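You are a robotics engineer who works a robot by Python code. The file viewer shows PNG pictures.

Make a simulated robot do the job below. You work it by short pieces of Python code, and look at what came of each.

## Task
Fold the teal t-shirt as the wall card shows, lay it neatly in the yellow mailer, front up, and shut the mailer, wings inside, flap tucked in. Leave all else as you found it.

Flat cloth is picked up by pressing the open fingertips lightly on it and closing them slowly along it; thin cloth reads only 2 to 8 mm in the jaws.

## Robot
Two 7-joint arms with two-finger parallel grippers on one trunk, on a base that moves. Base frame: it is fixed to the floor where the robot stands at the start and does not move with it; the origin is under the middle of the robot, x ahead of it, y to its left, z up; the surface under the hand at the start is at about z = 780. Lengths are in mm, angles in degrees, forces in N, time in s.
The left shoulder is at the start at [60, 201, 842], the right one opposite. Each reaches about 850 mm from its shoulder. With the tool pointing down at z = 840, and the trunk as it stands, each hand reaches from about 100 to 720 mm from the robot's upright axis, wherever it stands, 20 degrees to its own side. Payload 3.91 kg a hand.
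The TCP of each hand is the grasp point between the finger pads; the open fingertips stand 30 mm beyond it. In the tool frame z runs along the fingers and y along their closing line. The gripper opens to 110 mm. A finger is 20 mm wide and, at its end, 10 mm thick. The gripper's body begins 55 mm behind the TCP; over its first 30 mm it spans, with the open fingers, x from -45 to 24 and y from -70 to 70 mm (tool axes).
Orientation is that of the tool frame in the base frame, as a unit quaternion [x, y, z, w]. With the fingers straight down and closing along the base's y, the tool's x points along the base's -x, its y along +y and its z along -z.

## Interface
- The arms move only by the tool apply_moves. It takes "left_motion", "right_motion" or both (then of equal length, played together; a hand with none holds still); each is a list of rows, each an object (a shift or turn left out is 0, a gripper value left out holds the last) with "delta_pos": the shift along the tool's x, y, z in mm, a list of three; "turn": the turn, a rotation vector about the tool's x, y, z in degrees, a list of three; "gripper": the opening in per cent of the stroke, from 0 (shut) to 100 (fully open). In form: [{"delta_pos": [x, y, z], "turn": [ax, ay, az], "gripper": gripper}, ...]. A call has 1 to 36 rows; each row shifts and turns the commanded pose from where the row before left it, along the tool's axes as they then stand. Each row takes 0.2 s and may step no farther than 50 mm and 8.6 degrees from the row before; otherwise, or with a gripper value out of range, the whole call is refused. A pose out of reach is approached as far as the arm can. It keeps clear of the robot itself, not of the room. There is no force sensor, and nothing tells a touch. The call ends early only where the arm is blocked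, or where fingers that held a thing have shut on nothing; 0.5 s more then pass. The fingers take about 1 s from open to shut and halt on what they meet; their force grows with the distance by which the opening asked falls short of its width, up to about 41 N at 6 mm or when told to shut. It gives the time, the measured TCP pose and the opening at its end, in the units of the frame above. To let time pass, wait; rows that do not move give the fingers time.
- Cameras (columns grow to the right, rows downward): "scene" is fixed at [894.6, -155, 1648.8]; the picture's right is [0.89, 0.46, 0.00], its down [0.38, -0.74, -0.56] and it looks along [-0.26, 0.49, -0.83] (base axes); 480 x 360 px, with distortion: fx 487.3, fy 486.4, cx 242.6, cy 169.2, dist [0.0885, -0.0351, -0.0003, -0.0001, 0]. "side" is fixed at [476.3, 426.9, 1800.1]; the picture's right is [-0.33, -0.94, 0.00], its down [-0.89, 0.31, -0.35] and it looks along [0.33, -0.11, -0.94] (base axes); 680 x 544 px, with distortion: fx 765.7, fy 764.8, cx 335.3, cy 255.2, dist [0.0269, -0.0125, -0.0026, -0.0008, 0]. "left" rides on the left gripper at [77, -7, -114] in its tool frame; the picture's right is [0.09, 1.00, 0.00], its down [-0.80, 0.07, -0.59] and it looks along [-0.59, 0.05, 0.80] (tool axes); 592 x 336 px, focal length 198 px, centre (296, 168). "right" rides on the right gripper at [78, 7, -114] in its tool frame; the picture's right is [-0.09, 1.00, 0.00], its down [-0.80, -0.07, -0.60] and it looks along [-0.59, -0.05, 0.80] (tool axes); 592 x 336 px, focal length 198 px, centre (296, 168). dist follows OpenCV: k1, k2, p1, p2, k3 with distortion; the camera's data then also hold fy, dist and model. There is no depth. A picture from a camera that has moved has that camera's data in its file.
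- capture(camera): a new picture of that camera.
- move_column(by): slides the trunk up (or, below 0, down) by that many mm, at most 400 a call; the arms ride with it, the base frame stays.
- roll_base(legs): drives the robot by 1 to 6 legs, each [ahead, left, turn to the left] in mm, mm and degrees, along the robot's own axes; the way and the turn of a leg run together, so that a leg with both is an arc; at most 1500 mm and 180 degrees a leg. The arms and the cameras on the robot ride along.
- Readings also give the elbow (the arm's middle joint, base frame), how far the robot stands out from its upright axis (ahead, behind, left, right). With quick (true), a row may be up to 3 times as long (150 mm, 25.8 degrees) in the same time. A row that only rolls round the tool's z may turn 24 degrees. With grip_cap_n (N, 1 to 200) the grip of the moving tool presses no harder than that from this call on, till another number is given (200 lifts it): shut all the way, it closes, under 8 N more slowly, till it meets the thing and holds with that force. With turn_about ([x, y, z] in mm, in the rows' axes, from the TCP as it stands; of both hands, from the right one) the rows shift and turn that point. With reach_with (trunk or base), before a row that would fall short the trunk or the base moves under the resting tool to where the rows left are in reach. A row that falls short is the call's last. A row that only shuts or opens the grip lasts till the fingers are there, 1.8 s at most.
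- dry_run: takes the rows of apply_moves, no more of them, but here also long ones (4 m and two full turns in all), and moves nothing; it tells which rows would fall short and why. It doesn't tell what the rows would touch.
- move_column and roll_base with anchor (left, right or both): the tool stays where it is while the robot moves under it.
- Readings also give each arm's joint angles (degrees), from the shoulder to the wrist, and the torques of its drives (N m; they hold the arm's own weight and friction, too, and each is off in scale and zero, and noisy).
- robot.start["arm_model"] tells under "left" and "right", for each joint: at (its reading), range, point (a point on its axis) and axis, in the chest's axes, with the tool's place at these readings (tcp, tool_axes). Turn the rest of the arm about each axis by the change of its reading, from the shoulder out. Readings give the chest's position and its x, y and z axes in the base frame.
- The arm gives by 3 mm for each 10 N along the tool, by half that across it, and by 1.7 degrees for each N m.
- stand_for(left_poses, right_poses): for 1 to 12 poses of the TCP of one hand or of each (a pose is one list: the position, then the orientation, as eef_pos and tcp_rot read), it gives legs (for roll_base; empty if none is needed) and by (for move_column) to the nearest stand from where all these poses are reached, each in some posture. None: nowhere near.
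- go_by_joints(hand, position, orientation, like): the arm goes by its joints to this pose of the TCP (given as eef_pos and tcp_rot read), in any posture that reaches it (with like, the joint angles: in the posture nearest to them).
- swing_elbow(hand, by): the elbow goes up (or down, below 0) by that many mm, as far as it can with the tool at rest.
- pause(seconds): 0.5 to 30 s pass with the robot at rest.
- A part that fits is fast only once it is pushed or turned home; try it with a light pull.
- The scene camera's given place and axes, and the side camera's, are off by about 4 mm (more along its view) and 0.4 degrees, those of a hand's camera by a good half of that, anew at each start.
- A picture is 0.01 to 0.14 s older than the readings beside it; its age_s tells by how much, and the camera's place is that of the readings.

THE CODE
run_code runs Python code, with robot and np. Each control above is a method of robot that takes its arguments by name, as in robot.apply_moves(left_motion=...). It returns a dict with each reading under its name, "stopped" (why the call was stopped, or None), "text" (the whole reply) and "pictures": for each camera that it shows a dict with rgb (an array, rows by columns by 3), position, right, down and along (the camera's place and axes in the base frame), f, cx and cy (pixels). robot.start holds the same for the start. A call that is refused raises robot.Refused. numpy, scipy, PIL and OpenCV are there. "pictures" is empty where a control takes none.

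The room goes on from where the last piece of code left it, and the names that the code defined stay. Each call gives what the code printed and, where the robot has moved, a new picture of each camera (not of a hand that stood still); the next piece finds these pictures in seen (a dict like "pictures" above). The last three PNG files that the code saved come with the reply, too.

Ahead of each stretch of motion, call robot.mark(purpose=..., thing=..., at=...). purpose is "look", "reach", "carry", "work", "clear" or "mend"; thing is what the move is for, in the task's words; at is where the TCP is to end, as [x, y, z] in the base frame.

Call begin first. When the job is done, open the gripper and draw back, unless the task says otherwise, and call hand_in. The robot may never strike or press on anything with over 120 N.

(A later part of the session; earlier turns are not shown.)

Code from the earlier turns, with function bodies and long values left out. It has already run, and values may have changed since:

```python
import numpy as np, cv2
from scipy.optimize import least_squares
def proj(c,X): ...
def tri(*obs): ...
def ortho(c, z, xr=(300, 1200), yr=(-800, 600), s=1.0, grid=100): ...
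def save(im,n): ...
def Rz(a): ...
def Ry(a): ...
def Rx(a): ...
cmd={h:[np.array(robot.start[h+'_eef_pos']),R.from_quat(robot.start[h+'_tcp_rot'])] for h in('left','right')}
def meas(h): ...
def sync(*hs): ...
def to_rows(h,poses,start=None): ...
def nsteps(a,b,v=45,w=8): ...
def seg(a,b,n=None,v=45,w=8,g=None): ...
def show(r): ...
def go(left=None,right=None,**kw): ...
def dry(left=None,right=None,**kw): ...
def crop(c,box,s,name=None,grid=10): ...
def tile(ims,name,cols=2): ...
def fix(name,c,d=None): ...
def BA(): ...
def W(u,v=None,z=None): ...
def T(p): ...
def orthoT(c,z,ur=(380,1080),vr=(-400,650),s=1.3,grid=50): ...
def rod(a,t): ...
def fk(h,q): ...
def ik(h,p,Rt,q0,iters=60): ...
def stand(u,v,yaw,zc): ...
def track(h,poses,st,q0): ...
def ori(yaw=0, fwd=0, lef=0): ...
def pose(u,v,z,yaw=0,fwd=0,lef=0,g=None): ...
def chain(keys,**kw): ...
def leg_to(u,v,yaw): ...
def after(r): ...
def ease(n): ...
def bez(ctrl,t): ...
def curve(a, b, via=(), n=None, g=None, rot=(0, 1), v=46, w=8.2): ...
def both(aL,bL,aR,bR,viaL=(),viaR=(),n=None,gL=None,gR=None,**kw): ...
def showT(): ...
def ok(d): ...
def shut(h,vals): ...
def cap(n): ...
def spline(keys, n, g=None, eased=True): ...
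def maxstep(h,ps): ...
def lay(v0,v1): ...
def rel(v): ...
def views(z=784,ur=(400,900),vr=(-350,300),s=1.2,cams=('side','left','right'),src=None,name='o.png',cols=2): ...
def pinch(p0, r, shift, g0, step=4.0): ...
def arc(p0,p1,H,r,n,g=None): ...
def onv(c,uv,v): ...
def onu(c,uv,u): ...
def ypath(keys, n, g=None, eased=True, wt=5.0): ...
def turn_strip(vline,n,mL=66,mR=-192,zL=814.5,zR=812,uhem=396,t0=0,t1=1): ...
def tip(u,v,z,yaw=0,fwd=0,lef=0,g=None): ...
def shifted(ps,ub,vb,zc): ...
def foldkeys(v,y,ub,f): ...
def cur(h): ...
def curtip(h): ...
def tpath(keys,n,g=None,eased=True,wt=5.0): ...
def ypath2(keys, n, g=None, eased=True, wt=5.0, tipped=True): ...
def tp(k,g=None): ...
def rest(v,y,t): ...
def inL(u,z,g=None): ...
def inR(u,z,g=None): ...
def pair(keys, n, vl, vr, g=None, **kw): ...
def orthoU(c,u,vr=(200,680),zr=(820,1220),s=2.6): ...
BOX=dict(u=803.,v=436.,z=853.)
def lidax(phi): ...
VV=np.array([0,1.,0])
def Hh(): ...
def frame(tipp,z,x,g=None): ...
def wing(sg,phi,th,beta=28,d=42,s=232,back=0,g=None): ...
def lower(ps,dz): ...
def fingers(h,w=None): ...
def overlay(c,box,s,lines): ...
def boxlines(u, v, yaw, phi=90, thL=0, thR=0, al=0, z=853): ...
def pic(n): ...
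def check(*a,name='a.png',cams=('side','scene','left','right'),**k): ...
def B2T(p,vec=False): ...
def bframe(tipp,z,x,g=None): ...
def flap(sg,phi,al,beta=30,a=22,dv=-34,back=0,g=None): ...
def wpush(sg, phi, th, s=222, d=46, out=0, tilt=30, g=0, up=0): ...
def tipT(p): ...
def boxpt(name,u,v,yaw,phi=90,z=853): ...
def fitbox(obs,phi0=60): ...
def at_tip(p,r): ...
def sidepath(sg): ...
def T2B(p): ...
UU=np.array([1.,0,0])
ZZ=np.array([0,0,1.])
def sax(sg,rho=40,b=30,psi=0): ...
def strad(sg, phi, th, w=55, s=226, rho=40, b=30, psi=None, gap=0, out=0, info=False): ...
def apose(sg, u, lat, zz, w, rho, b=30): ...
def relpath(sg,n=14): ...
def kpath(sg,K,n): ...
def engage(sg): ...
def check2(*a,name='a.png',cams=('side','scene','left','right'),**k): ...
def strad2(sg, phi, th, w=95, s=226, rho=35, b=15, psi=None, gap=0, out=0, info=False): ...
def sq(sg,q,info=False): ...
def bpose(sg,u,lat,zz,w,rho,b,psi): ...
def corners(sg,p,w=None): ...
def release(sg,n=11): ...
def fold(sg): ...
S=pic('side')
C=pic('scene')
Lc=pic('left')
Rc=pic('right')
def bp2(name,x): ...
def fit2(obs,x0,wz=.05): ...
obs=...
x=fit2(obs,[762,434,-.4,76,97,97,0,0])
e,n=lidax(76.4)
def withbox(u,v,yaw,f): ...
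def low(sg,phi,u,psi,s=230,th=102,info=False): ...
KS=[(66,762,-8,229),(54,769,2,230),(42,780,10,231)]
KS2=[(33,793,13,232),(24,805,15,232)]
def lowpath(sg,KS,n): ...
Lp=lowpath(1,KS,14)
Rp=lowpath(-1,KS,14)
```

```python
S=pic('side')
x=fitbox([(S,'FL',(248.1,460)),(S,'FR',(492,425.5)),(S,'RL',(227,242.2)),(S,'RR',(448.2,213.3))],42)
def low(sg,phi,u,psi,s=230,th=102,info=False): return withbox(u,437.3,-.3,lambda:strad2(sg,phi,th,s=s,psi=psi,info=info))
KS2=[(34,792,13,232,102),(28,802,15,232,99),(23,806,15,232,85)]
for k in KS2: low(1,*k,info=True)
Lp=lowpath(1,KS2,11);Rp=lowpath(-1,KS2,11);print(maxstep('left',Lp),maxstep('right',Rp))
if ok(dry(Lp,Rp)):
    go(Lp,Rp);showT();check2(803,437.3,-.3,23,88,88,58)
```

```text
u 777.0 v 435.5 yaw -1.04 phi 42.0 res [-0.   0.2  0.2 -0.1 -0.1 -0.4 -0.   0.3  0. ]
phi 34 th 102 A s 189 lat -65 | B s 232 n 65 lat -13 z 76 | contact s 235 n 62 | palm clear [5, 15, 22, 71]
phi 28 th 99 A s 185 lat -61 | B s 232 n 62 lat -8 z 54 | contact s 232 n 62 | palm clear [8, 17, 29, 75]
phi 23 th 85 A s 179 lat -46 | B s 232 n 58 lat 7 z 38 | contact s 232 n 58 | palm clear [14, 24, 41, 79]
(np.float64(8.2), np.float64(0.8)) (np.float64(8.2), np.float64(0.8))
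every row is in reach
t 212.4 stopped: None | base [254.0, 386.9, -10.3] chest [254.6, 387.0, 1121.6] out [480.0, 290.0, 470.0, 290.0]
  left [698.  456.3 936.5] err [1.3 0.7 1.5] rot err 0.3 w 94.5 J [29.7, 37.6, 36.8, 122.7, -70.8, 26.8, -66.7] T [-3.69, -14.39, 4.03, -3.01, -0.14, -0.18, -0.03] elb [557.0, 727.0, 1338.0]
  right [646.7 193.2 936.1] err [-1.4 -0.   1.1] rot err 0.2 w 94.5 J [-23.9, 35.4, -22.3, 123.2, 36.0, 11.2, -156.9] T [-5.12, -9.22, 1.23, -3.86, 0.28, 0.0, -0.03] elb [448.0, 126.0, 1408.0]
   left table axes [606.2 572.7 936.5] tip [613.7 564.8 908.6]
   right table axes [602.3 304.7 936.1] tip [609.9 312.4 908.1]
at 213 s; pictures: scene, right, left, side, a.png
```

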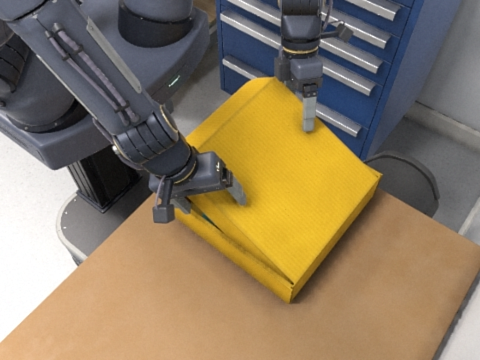

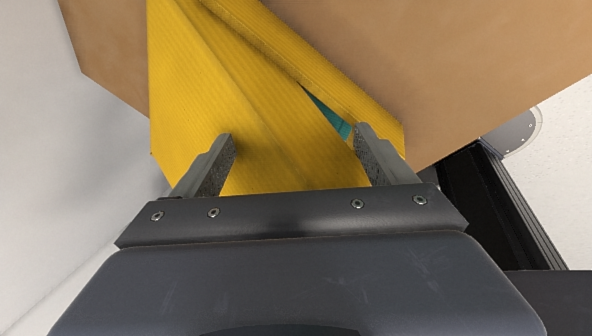

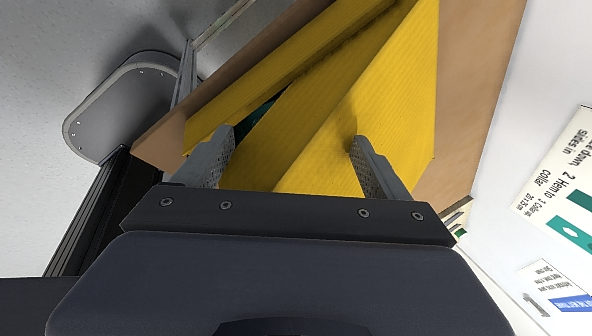

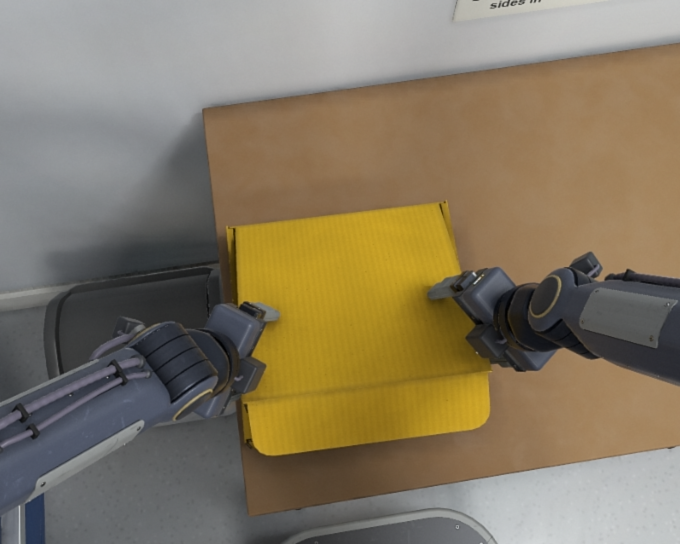

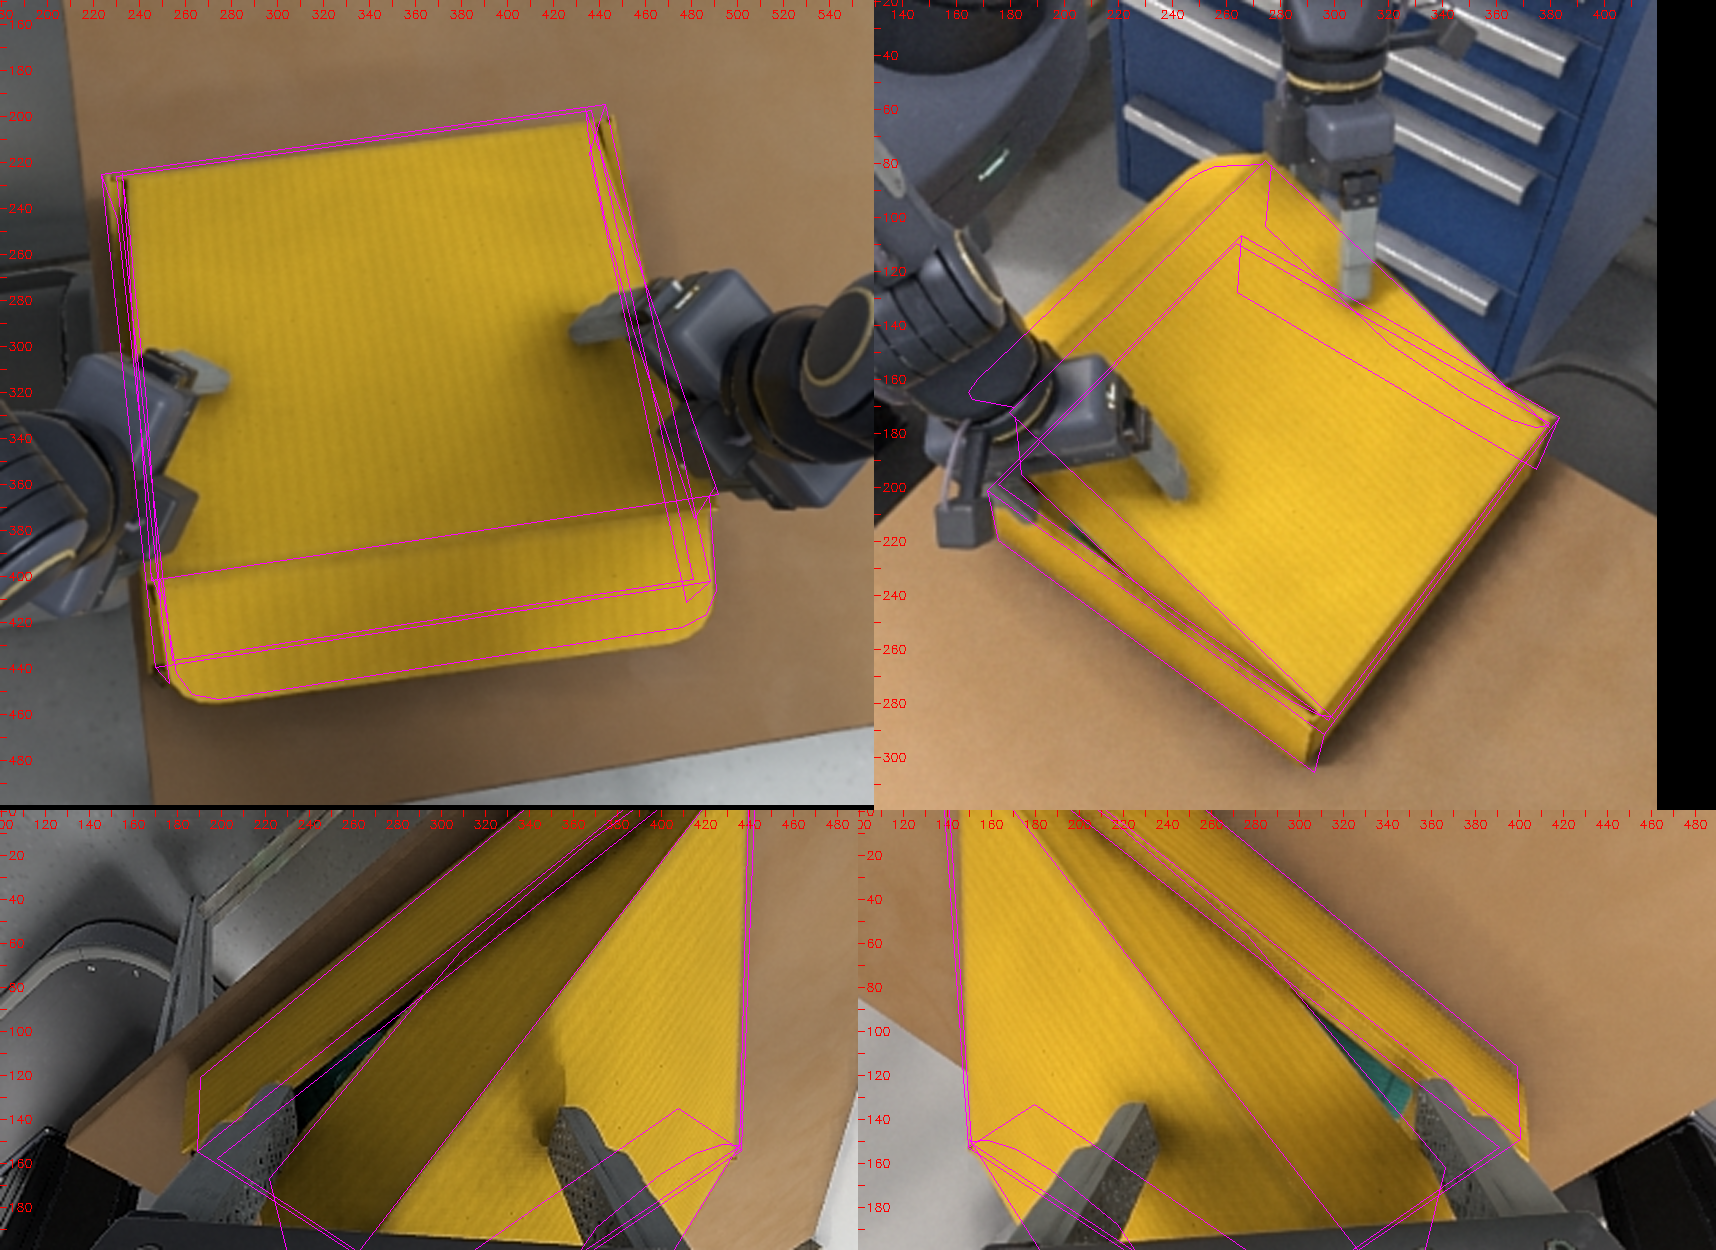

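```python
S=pic('side');C=pic('scene')
x=fitbox([(S,'RL',(227,226.1)),(S,'RR',(447.8,200)),(S,'CL',(243.5,403)),(S,'CR',(491.7,370.9)),(S,'FL',(244.6,442.6)),(C,'RRb',(290.7,303.3)),(C,'RL',(383,174.8))],23)
BOX.update(u=x[0],v=x[1],yaw=x[2]);PH=x[3]
check2(*x,thL=88,thR=88,al=57,cams=('side','scene'))
def fstr(phi,al,w=100,d=52,gap=0,out=0,dv=-6,info=False):
    e,n=lidax(phi);t=np.radians(al);f=np.cos(t)*e+np.sin(t)*n;no=np.sin(t)*e-np.cos(t)*n
    G=280*e+d*f+(1.5+out)*no+dv*VV;be=np.arcsin((G@n+1.5+gap)/w)
    y=np.cos(be)*e+np.sin(be)*n;z=np.cos(be)*n-np.sin(be)*e
    if info: print('phi %.1f al %d fwd %.1f F s %.0f | G u %.1f z %.1f, outer edge u %.1f z %.1f | flap tip u %.1f z %.1f'%(phi,al,np.degrees(be)-phi,(G-w*y)@e,G[0],G[2],(G+10*y)[0],(G+10*y)[2],(280*e+67*f)[0],(280*e+67*f)[2]))
    return bframe(G-w/2*y,z,-VV,w/1.1)
FS=[(23,57),(22,75),(20,92),(17,106),(14,106),(10.5,102)]
for q in FS: fstr(*q,info=True)
def lidpose(sg,s,nn,lat,w,rho,b,psi,phi):
    e,n=lidax(phi);p=s*e+nn*n;return bpose(sg,p[0],lat,p[2],w,rho,b,psi)
e,n=lidax(PH);A,B=corners(-1,cmd['right']+[95/1.1]);print('B',B@e,B@n,abs(B[1])-137.5,'A',A@e,A@n)
end=fstr(23,57,out=5)
keys=[cmd['right']+[95/1.1],lidpose(-1,262,28,15,98,26,11,9,PH),lidpose(-1,306,12,-22,100,12,5,3,PH),lidpose(-1,320,22,-100,100,2,1,3,PH),end]
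Rp=spline(keys,15,g=100/1.1)
def clear(sg,p,phi,al=57,th=88):
    # least distance of the fingers to lid, flap and wings
    w=p[2]*1.1;e,n=lidax(phi);out=[]
    for k in(1,-1):
        Q=np.array([T2B(T(p[0]+p[1].apply([a,k*sg*(w/2+b),c]))) for a in(-10,10) for b in(0,11) for c in(30,15,0,-20)])
        def rect(o,a,la,b,lb):
            r=Q-o;return np.linalg.norm(r-np.outer(np.clip(r@a,0,la),a)-np.outer(np.clip(r@b,0,lb),b),axis=1).min()-1.5
        f=np.cos(np.radians(al))*e+np.sin(np.radians(al))*n
        out.append(min(rect(-137.5*VV,e,280,VV,275),rect(280*e-133*VV,f,67,VV,266),*[rect(g*137.5*VV,e,270,n+g*.04*VV,64) for g in(1,-1)]))
    return np.round(out).astype(int)
print([tuple(clear(-1,p,PH)) for p in Rp],maxstep('right',Rp))
def brace(du=0,zz=-20,fwd=2): 
    p=B2T(np.array([1+10+du,30,zz]));return tp((p[0],p[1],p[2],0,fwd,0,BOX['yaw']),100)
d=dry([cmd['left']+[None]]*15+[tp((700,520,950,-20,8,-5),100),brace(8,40),brace(1)],Rp+[Rp[-1]]*3+[fstr(*q) for q in FS])
```

```text
u 798.2 v 434.2 yaw -1.50 phi 23.7 res [-0.9  0.1 -1.7  0.   0.4 -0.  -0.8 -0.2  0.6 -1.2 -2.6  1.  -1.3  0.   0. ]
phi 23.0 al 57 fwd 3.3 F s 220 | G u -301.7 z 81.6, outer edge u -311.7 z 81.0 | flap tip u -313.3 z 71.9
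phi 22.0 al 75 fwd 8.9 F s 209 | G u -292.1 z 64.3, outer edge u -302.0 z 62.7 | flap tip u -299.9 z 51.4
phi 20.0 al 92 fwd 12.4 F s 195 | G u -280.6 z 46.8, outer edge u -290.4 z 44.6 | flap tip u -283.8 z 32.0
phi 17.0 al 106 fwd 14.3 F s 182 | G u -270.2 z 29.9, outer edge u -279.9 z 27.4 | flap tip u -268.9 z 14.9
phi 14.0 al 106 fwd 17.3 F s 182 | G u -271.4 z 15.7, outer edge u -280.9 z 12.7 | flap tip u -269.3 z 0.8
phi 10.5 al 102 fwd 21.3 F s 186 | G u -275.4 z -1.0, outer edge u -284.8 z -4.6 | flap tip u -273.6 z -16.0
B 221.41414552653805 56.070161349188204 8.12202964172414 A 170.53307696774493 -3.1531995212843262
[(np.int64(8), np.int64(9)), (np.int64(14), np.int64(12)), (np.int64(19), np.int64(13)), (np.int64(25), np.int64(13)), (np.int64(29), np.int64(10)), (np.int64(32), np.int64(6)), (np.int64(33), np.int64(9)), (np.int64(31), np.int64(11)), (np.int64(29), np.int64(14)), (np.int64(26), np.int64(17)), (np.int64(23), np.int64(19)), (np.int64(19), np.int64(19)), (np.int64(12), np.int64(14)), (np.int64(4), np.int64(8)), (np.int64(0), np.int64(2))] (np.float64(20.9), np.float64(5.1))
every row is in reach
at 213 s; pictures: scene, side, a.png
```

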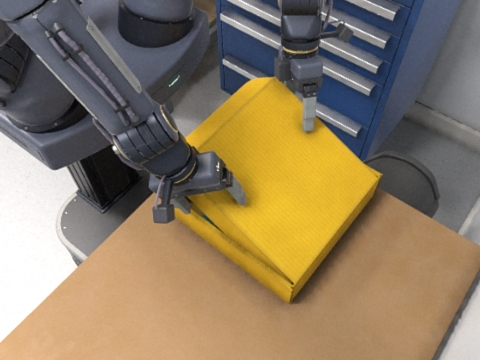

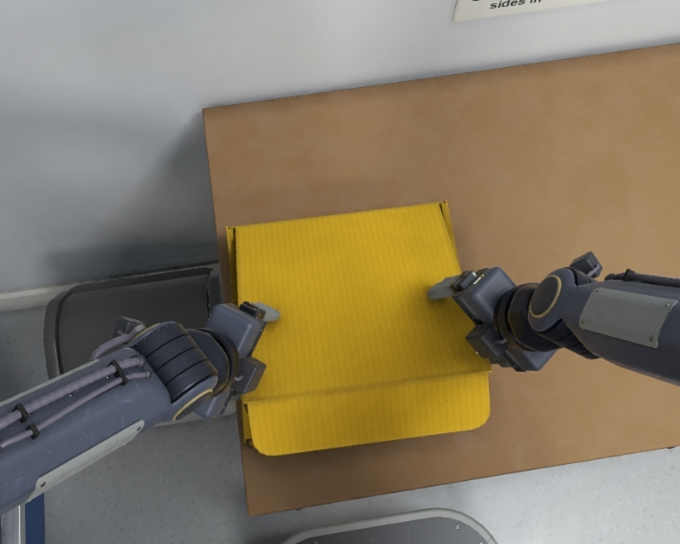

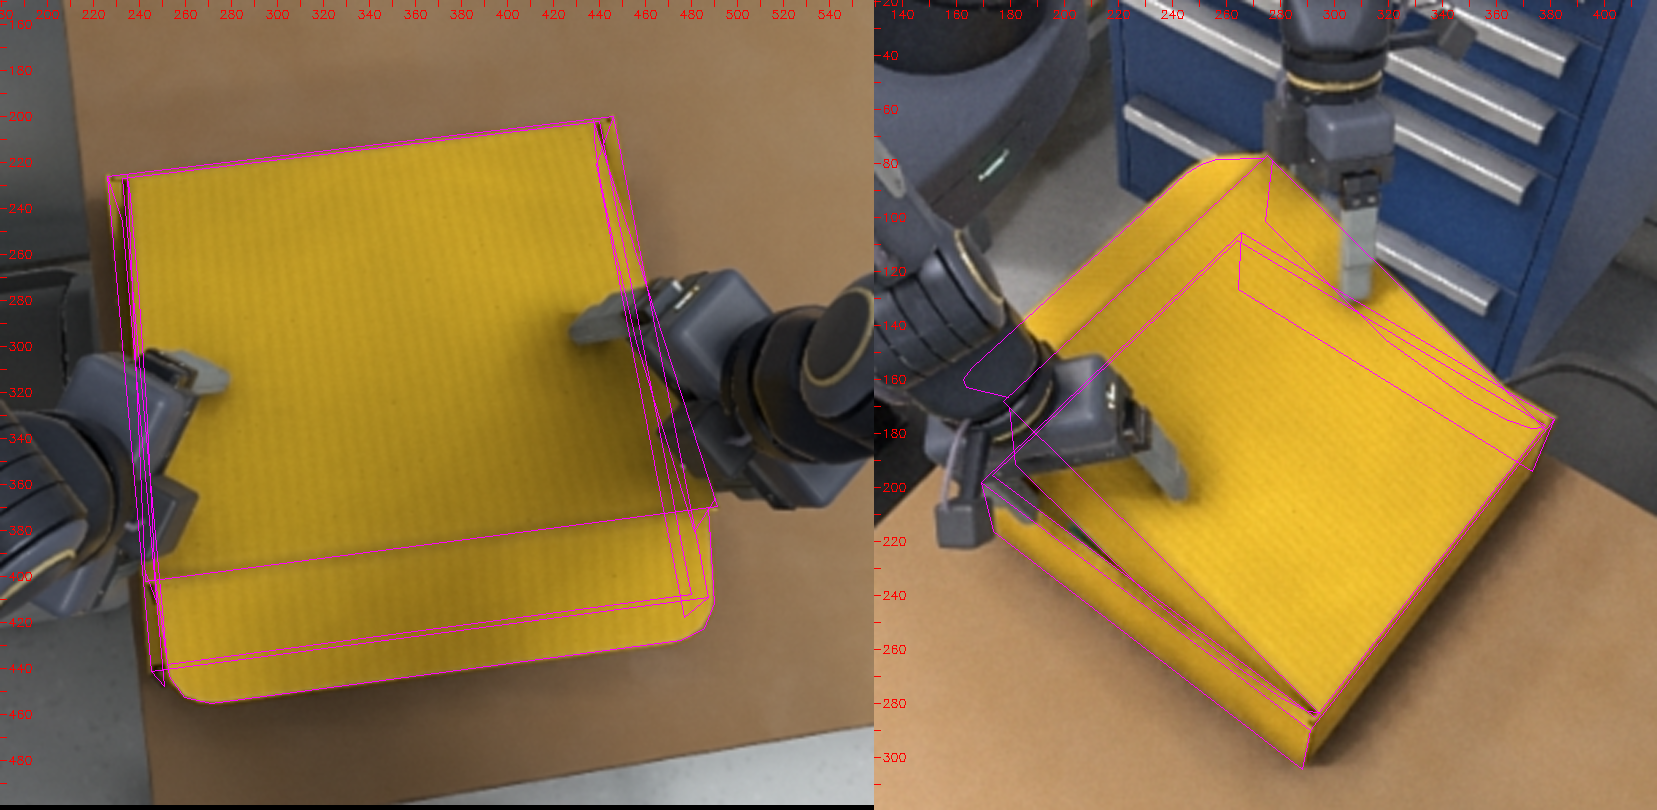

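```python
end=fstr(23.4,57,d=47,out=4)
keys=[cmd['right']+[95/1.1],lidpose(-1,262,26,16,98,26,11,9,PH),lidpose(-1,306,10,-22,100,12,5,3,PH),lidpose(-1,318,18,-100,100,2,1,2,PH),end]
Rp=spline(keys,14,g=100/1.1)
def mpose(sg,u,v,zz,rho,b,psi,g):
    z,x,a=sax(sg,rho,b,psi);return bframe(np.array([u,v,zz]),z,x,g)
m0=T2B(T(cmd['left'][0]+cmd['left'][1].apply([0,0,30])));print(m0)
BR=mpose(1,13,15,-19,90,0,1,100)
keysL=[cmd['left']+[95/1.1],mpose(1,-140,128,80,46,11,11,None),mpose(1,-60,80,75,68,5,5,None),mpose(1,12,24,32,87,1,1,None),BR]
Lp=spline(keysL,16,g=100)
for i in range(4): Lp[i]=Lp[i][:2]+(95/1.1+(i+1)*3,)
print([tuple(int(q) for q in clear(-1,p,PH)) for p in Rp],maxstep('right',Rp));print([tuple(int(q) for q in clear(1,p,PH)) for p in Lp],maxstep('left',Lp))
for l in Lp[-6:]: print(np.round(T2B(tipT(l))))
if ok(dry([cmd['left']+[None]]*14+Lp,Rp)):
    robot.mark(purpose='reach',thing='yellow mailer: front flap',at=list(end[0]))
    go(right=Rp)
    robot.mark(purpose='reach',thing='yellow mailer: rear wall, to steady it',at=list(BR[0]))
    go(left=Lp);showT();check2(BOX['u'],BOX['v'],BOX['yaw'],23.4,88,88,57)
```

```text
[-189.1  124.9   54. ]
[(9, 10), (15, 13), (22, 14), (28, 14), (32, 11), (35, 4), (35, 11), (32, 14), (29, 17), (26, 19), (22, 20), (14, 16), (6, 9), (-1, 3)] (np.float64(22.1), np.float64(5.6))
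[(10, 6), (21, 11), (33, 16), (40, 20), (44, 20), (47, 14), (50, 13), (52, 19), (54, 28), (53, 33), (49, 35), (41, 32), (29, 25), (13, 11), (4, 4), (3, 3)] (np.float64(28.3), np.float64(5.4))
[-5. 41. 55.]
[ 8. 30. 43.]
[12. 23. 30.]
[13. 19. 14.]
[13. 16. -4.]
[ 13.  15. -19.]
every row is in reach
t 216.1 stopped: None | base [254.0, 386.9, -10.3] chest [254.7, 387.9, 1122.0] out [480.0, 290.0, 470.0, 290.0]
  left [698.3 457.2 935.4] err [1.6 1.6 0.4] rot err 0.1 w 94.2 J [29.5, 37.8, 36.6, 122.6, -71.0, 26.9, -66.5] T [-4.57, -15.88, 5.85, -3.42, -0.02, -0.7, -0.12] elb [558.0, 727.0, 1338.0]
  right [617.8 331.3 972.7] err [-0.   0.8  0.9] rot err 0.2 w 100.5 J [-73.2, 56.9, -52.8, 108.5, 35.1, 48.8, -83.9] T [-3.46, -11.58, -1.9, -3.93, 0.23, 0.13, -0.08] elb [391.0, 352.0, 1389.0]
t 219.9 stopped: None | base [254.0, 386.9, -10.3] chest [255.3, 387.1, 1121.7] out [730.0, 290.0, 300.0, 290.0]
  left [880.1 299.7 865.5] err [2.4 1.6 1.5] rot err 0.5 w 108.2 J [-0.2, 82.6, 39.1, 47.7, -64.0, 71.8, -141.5] T [-8.01, -25.96, 6.0, -3.48, 0.01, -0.22, -0.09] elb [680.0, 529.0, 1163.0]
  right [617.7 330.5 972.8] err [-0.1  0.   1. ] rot err 0.1 w 100.5 J [-73.3, 56.8, -52.8, 108.6, 35.0, 48.8, -83.9] T [-3.36, -10.67, -1.87, -4.35, 0.23, 0.17, 0.01] elb [390.0, 352.0, 1389.0]
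   left table axes [813.1 450.8 865.5] tip [813.8 450.7 835.5]
   right table axes [549.4 434.7 972.8] tip [548.8 434.7 942.8]
at 220 s; pictures: scene, right, left, side, a.png
```

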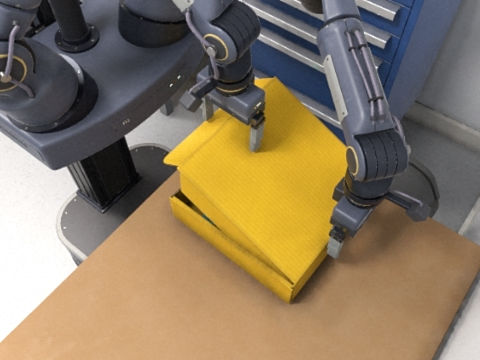

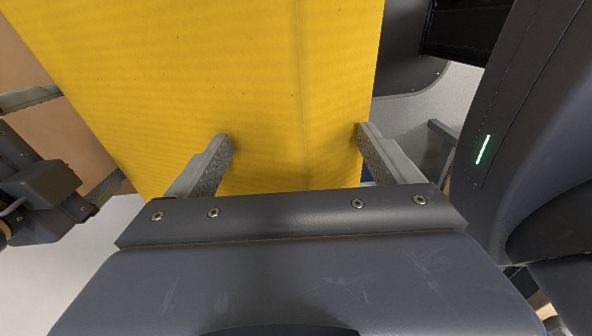

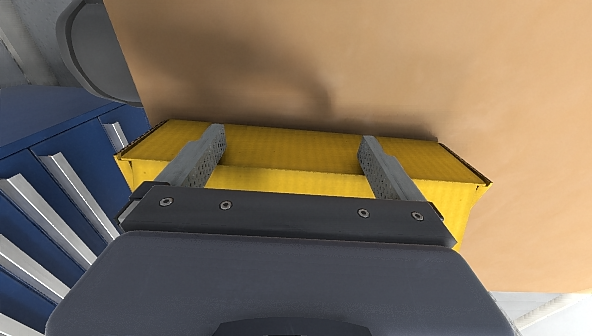

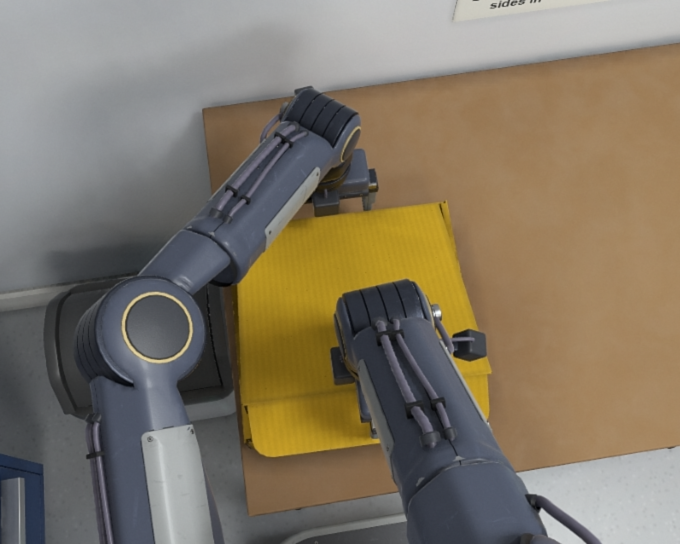

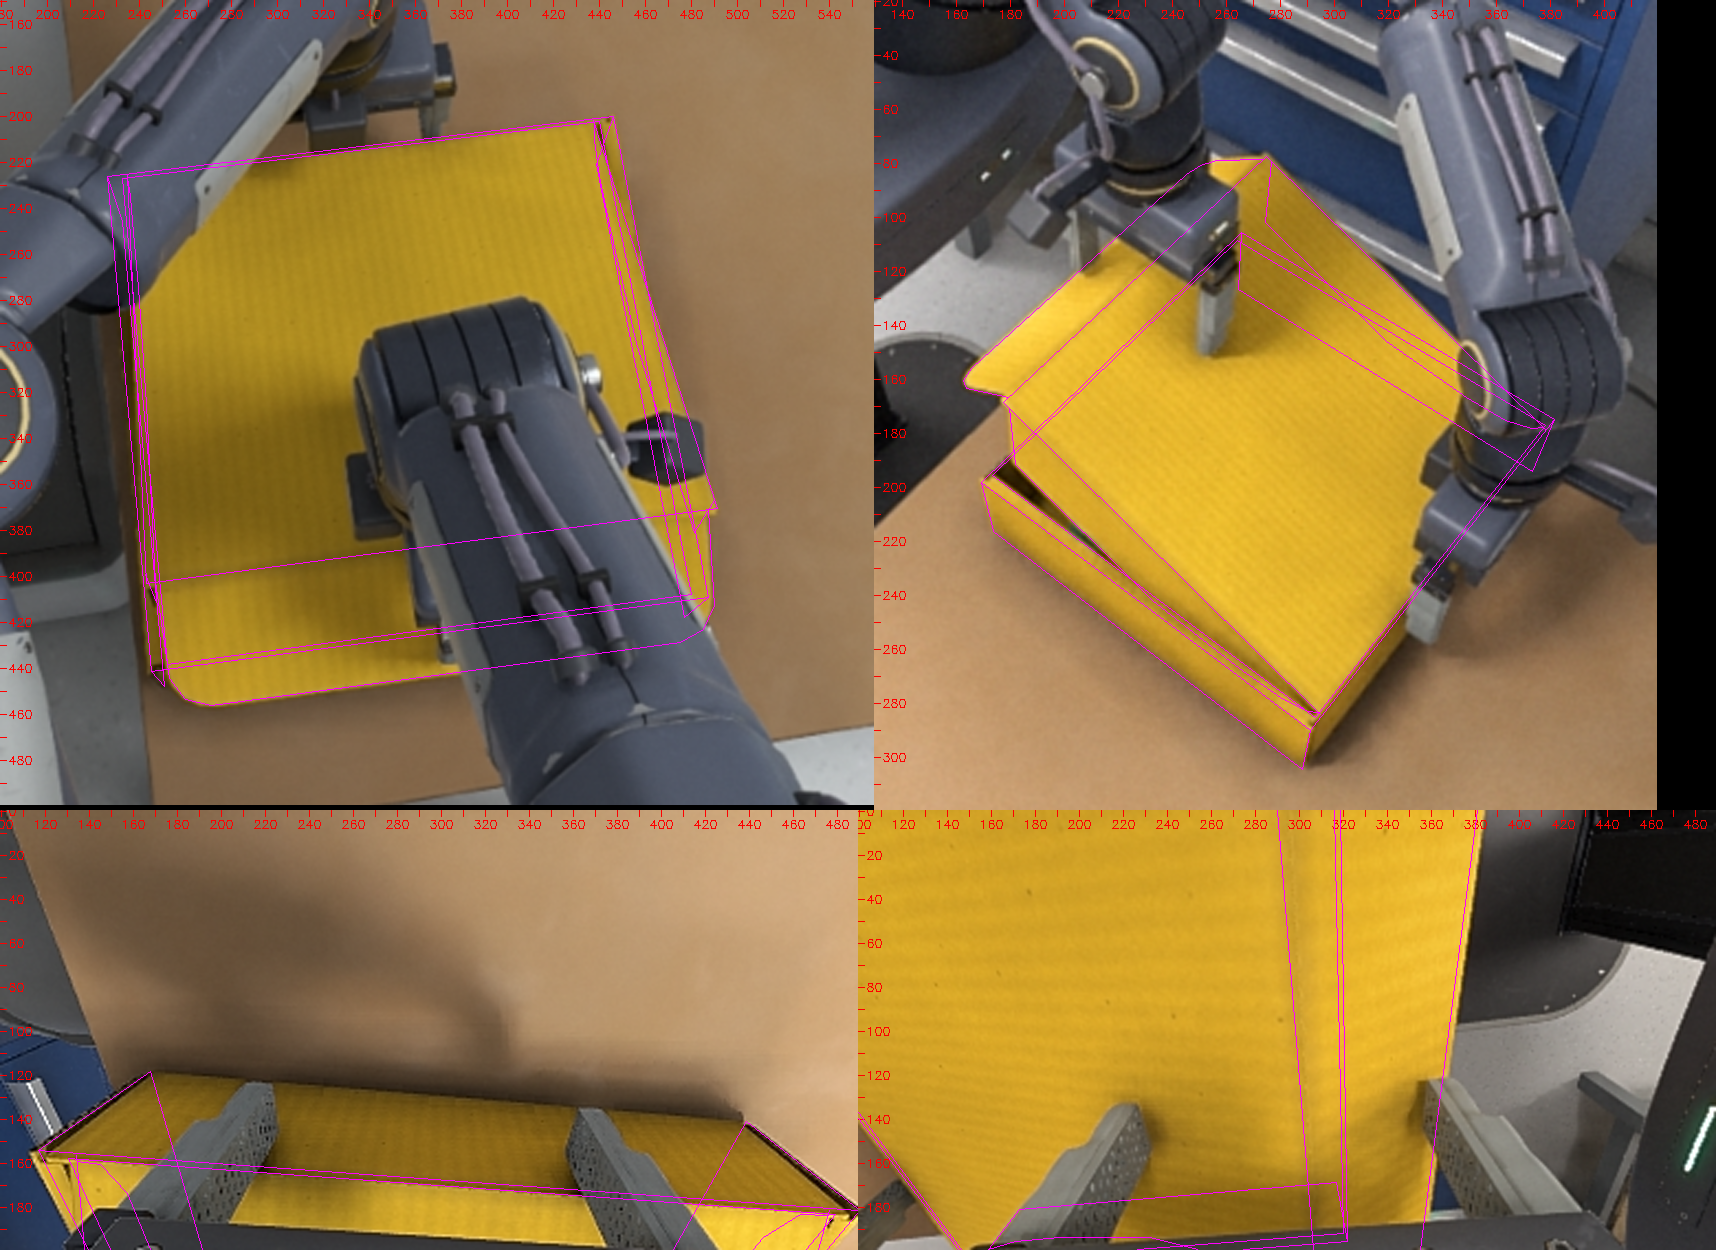

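```python
def fs(u,phi,al,**k): return withbox(u,434.2,-1.5,lambda:fstr(phi,al,d=48,**k))
keys=[cmd['right']+[100/1.1],fs(798.5,23.4,57),fs(801,23,66),fs(802.5,22.3,78)]
Rp=spline(keys,8,g=100/1.1);print(maxstep('right',Rp))
robot.mark(purpose='work',thing='yellow mailer: tuck the flap in',at=list(fs(803,11.3,103)[0]))
go(right=Rp);showT();check2(802.5,434.2,-1.5,22.3,88,88,78)
```

```text
(np.float64(3.5), np.float64(1.2))
t 221.8 stopped: None | base [254.0, 386.9, -10.3] chest [255.1, 387.1, 1121.7] out [730.0, 290.0, 300.0, 290.0]
  left [880.1 299.7 865.7] err [2.4 1.6 1.7] rot err 0.5 w 108.2 J [-0.2, 82.6, 39.2, 47.7, -64.0, 71.8, -141.5] T [-8.54, -25.4, 6.03, -3.84, 0.04, -0.04, -0.07] elb [680.0, 528.0, 1163.0]
  right [629.1 327.5 957.1] err [-0.3 -0.7  1.2] rot err 0.4 w 100.5 J [-74.0, 58.0, -51.7, 111.6, 37.1, 38.3, -84.7] T [-2.47, -11.0, -2.21, -4.09, 0.12, -0.58, -0.09] elb [389.0, 358.0, 1385.0]
   left table axes [813.1 450.8 865.7] tip [813.8 450.7 835.7]
   right table axes [561.2 433.7 957.1] tip [564.4 433.7 927.3]
at 222 s; pictures: scene, right, side, a.png
```

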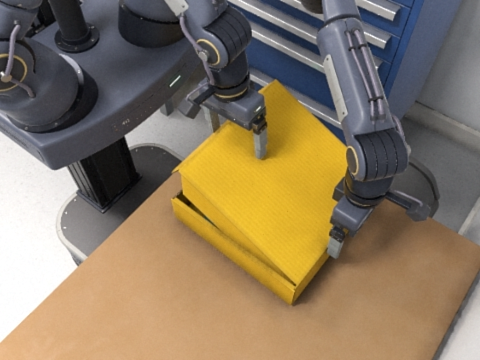

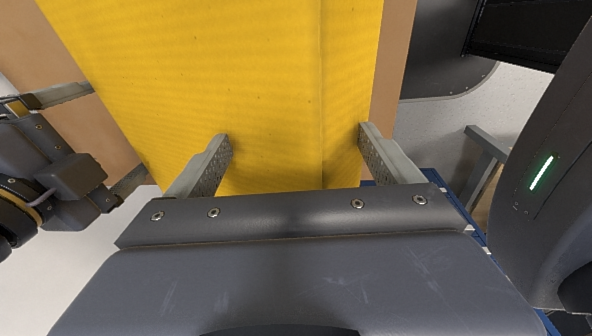

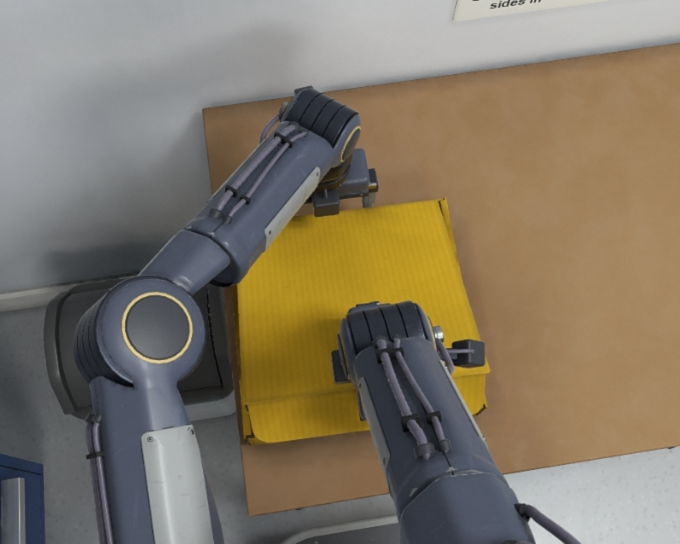

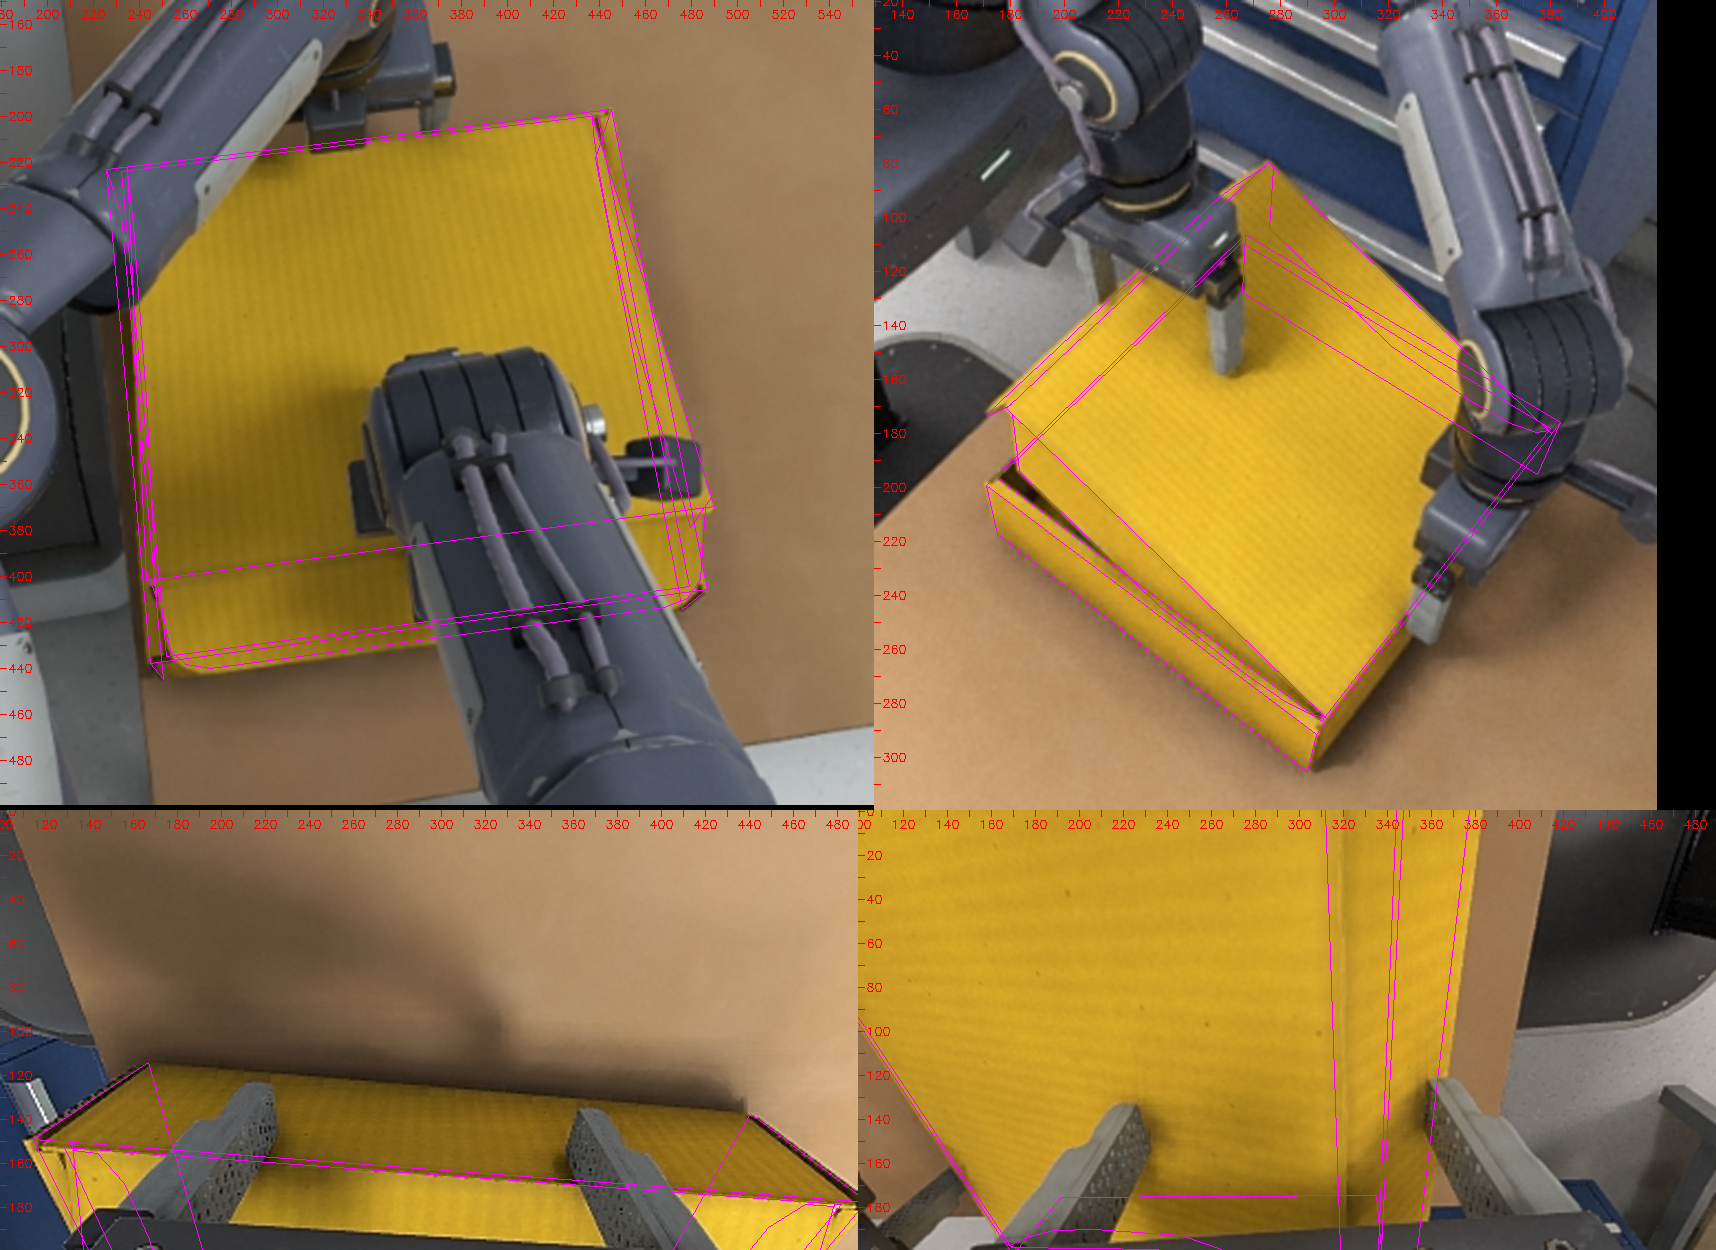

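```python
keys=[cmd['right']+[100/1.1],fs(803,20.5,92),fs(803.3,18,104),fs(803.5,15.5,108)]
Rp=spline(keys,9,g=100/1.1);print(maxstep('right',Rp))
if ok(dry(None,Rp+[fs(803.5,11.3,104)])):
    go(right=Rp);showT();check2(803,434.4,-1.5,15.5,88,88,106)
    S=pic('side');C=pic('scene');Rc=pic('right')
    tile([crop(S,(230,385,330,460),8),crop(S,(430,345,510,425),8),crop(C,(155,160,235,235),8),crop(Rc,(290,0,430,200),3.4)],'b.png')
```

```text
(np.float64(6.2), np.float64(0.9))
every row is in reach
t 224.2 stopped: None | base [254.0, 386.9, -10.3] chest [255.0, 387.2, 1121.8] out [740.0, 290.0, 300.0, 290.0]
  left [881.3 299.3 865.8] err [3.6 1.2 1.8] rot err 0.3 w 108.2 J [-0.6, 82.9, 39.1, 46.8, -64.0, 72.3, -142.0] T [-9.4, -23.09, 5.99, -1.89, 0.71, 0.62, -0.07] elb [680.0, 526.0, 1162.0]
  right [642.6 324.3 920.9] err [-1.4 -0.9  0.7] rot err 0.5 w 101.0 J [-71.3, 62.1, -47.1, 113.5, 42.3, 25.6, -88.2] T [-3.48, -11.95, -3.26, -5.21, 0.35, -1.29, 0.04] elb [408.0, 369.0, 1368.0]
   left table axes [814.4 450.6 865.8] tip [815.  450.7 835.8]
   right table axes [575.  433.  920.9] tip [581.5 432.7 891.6]
at 224 s; pictures: scene, right, side, a.png, b.png
```

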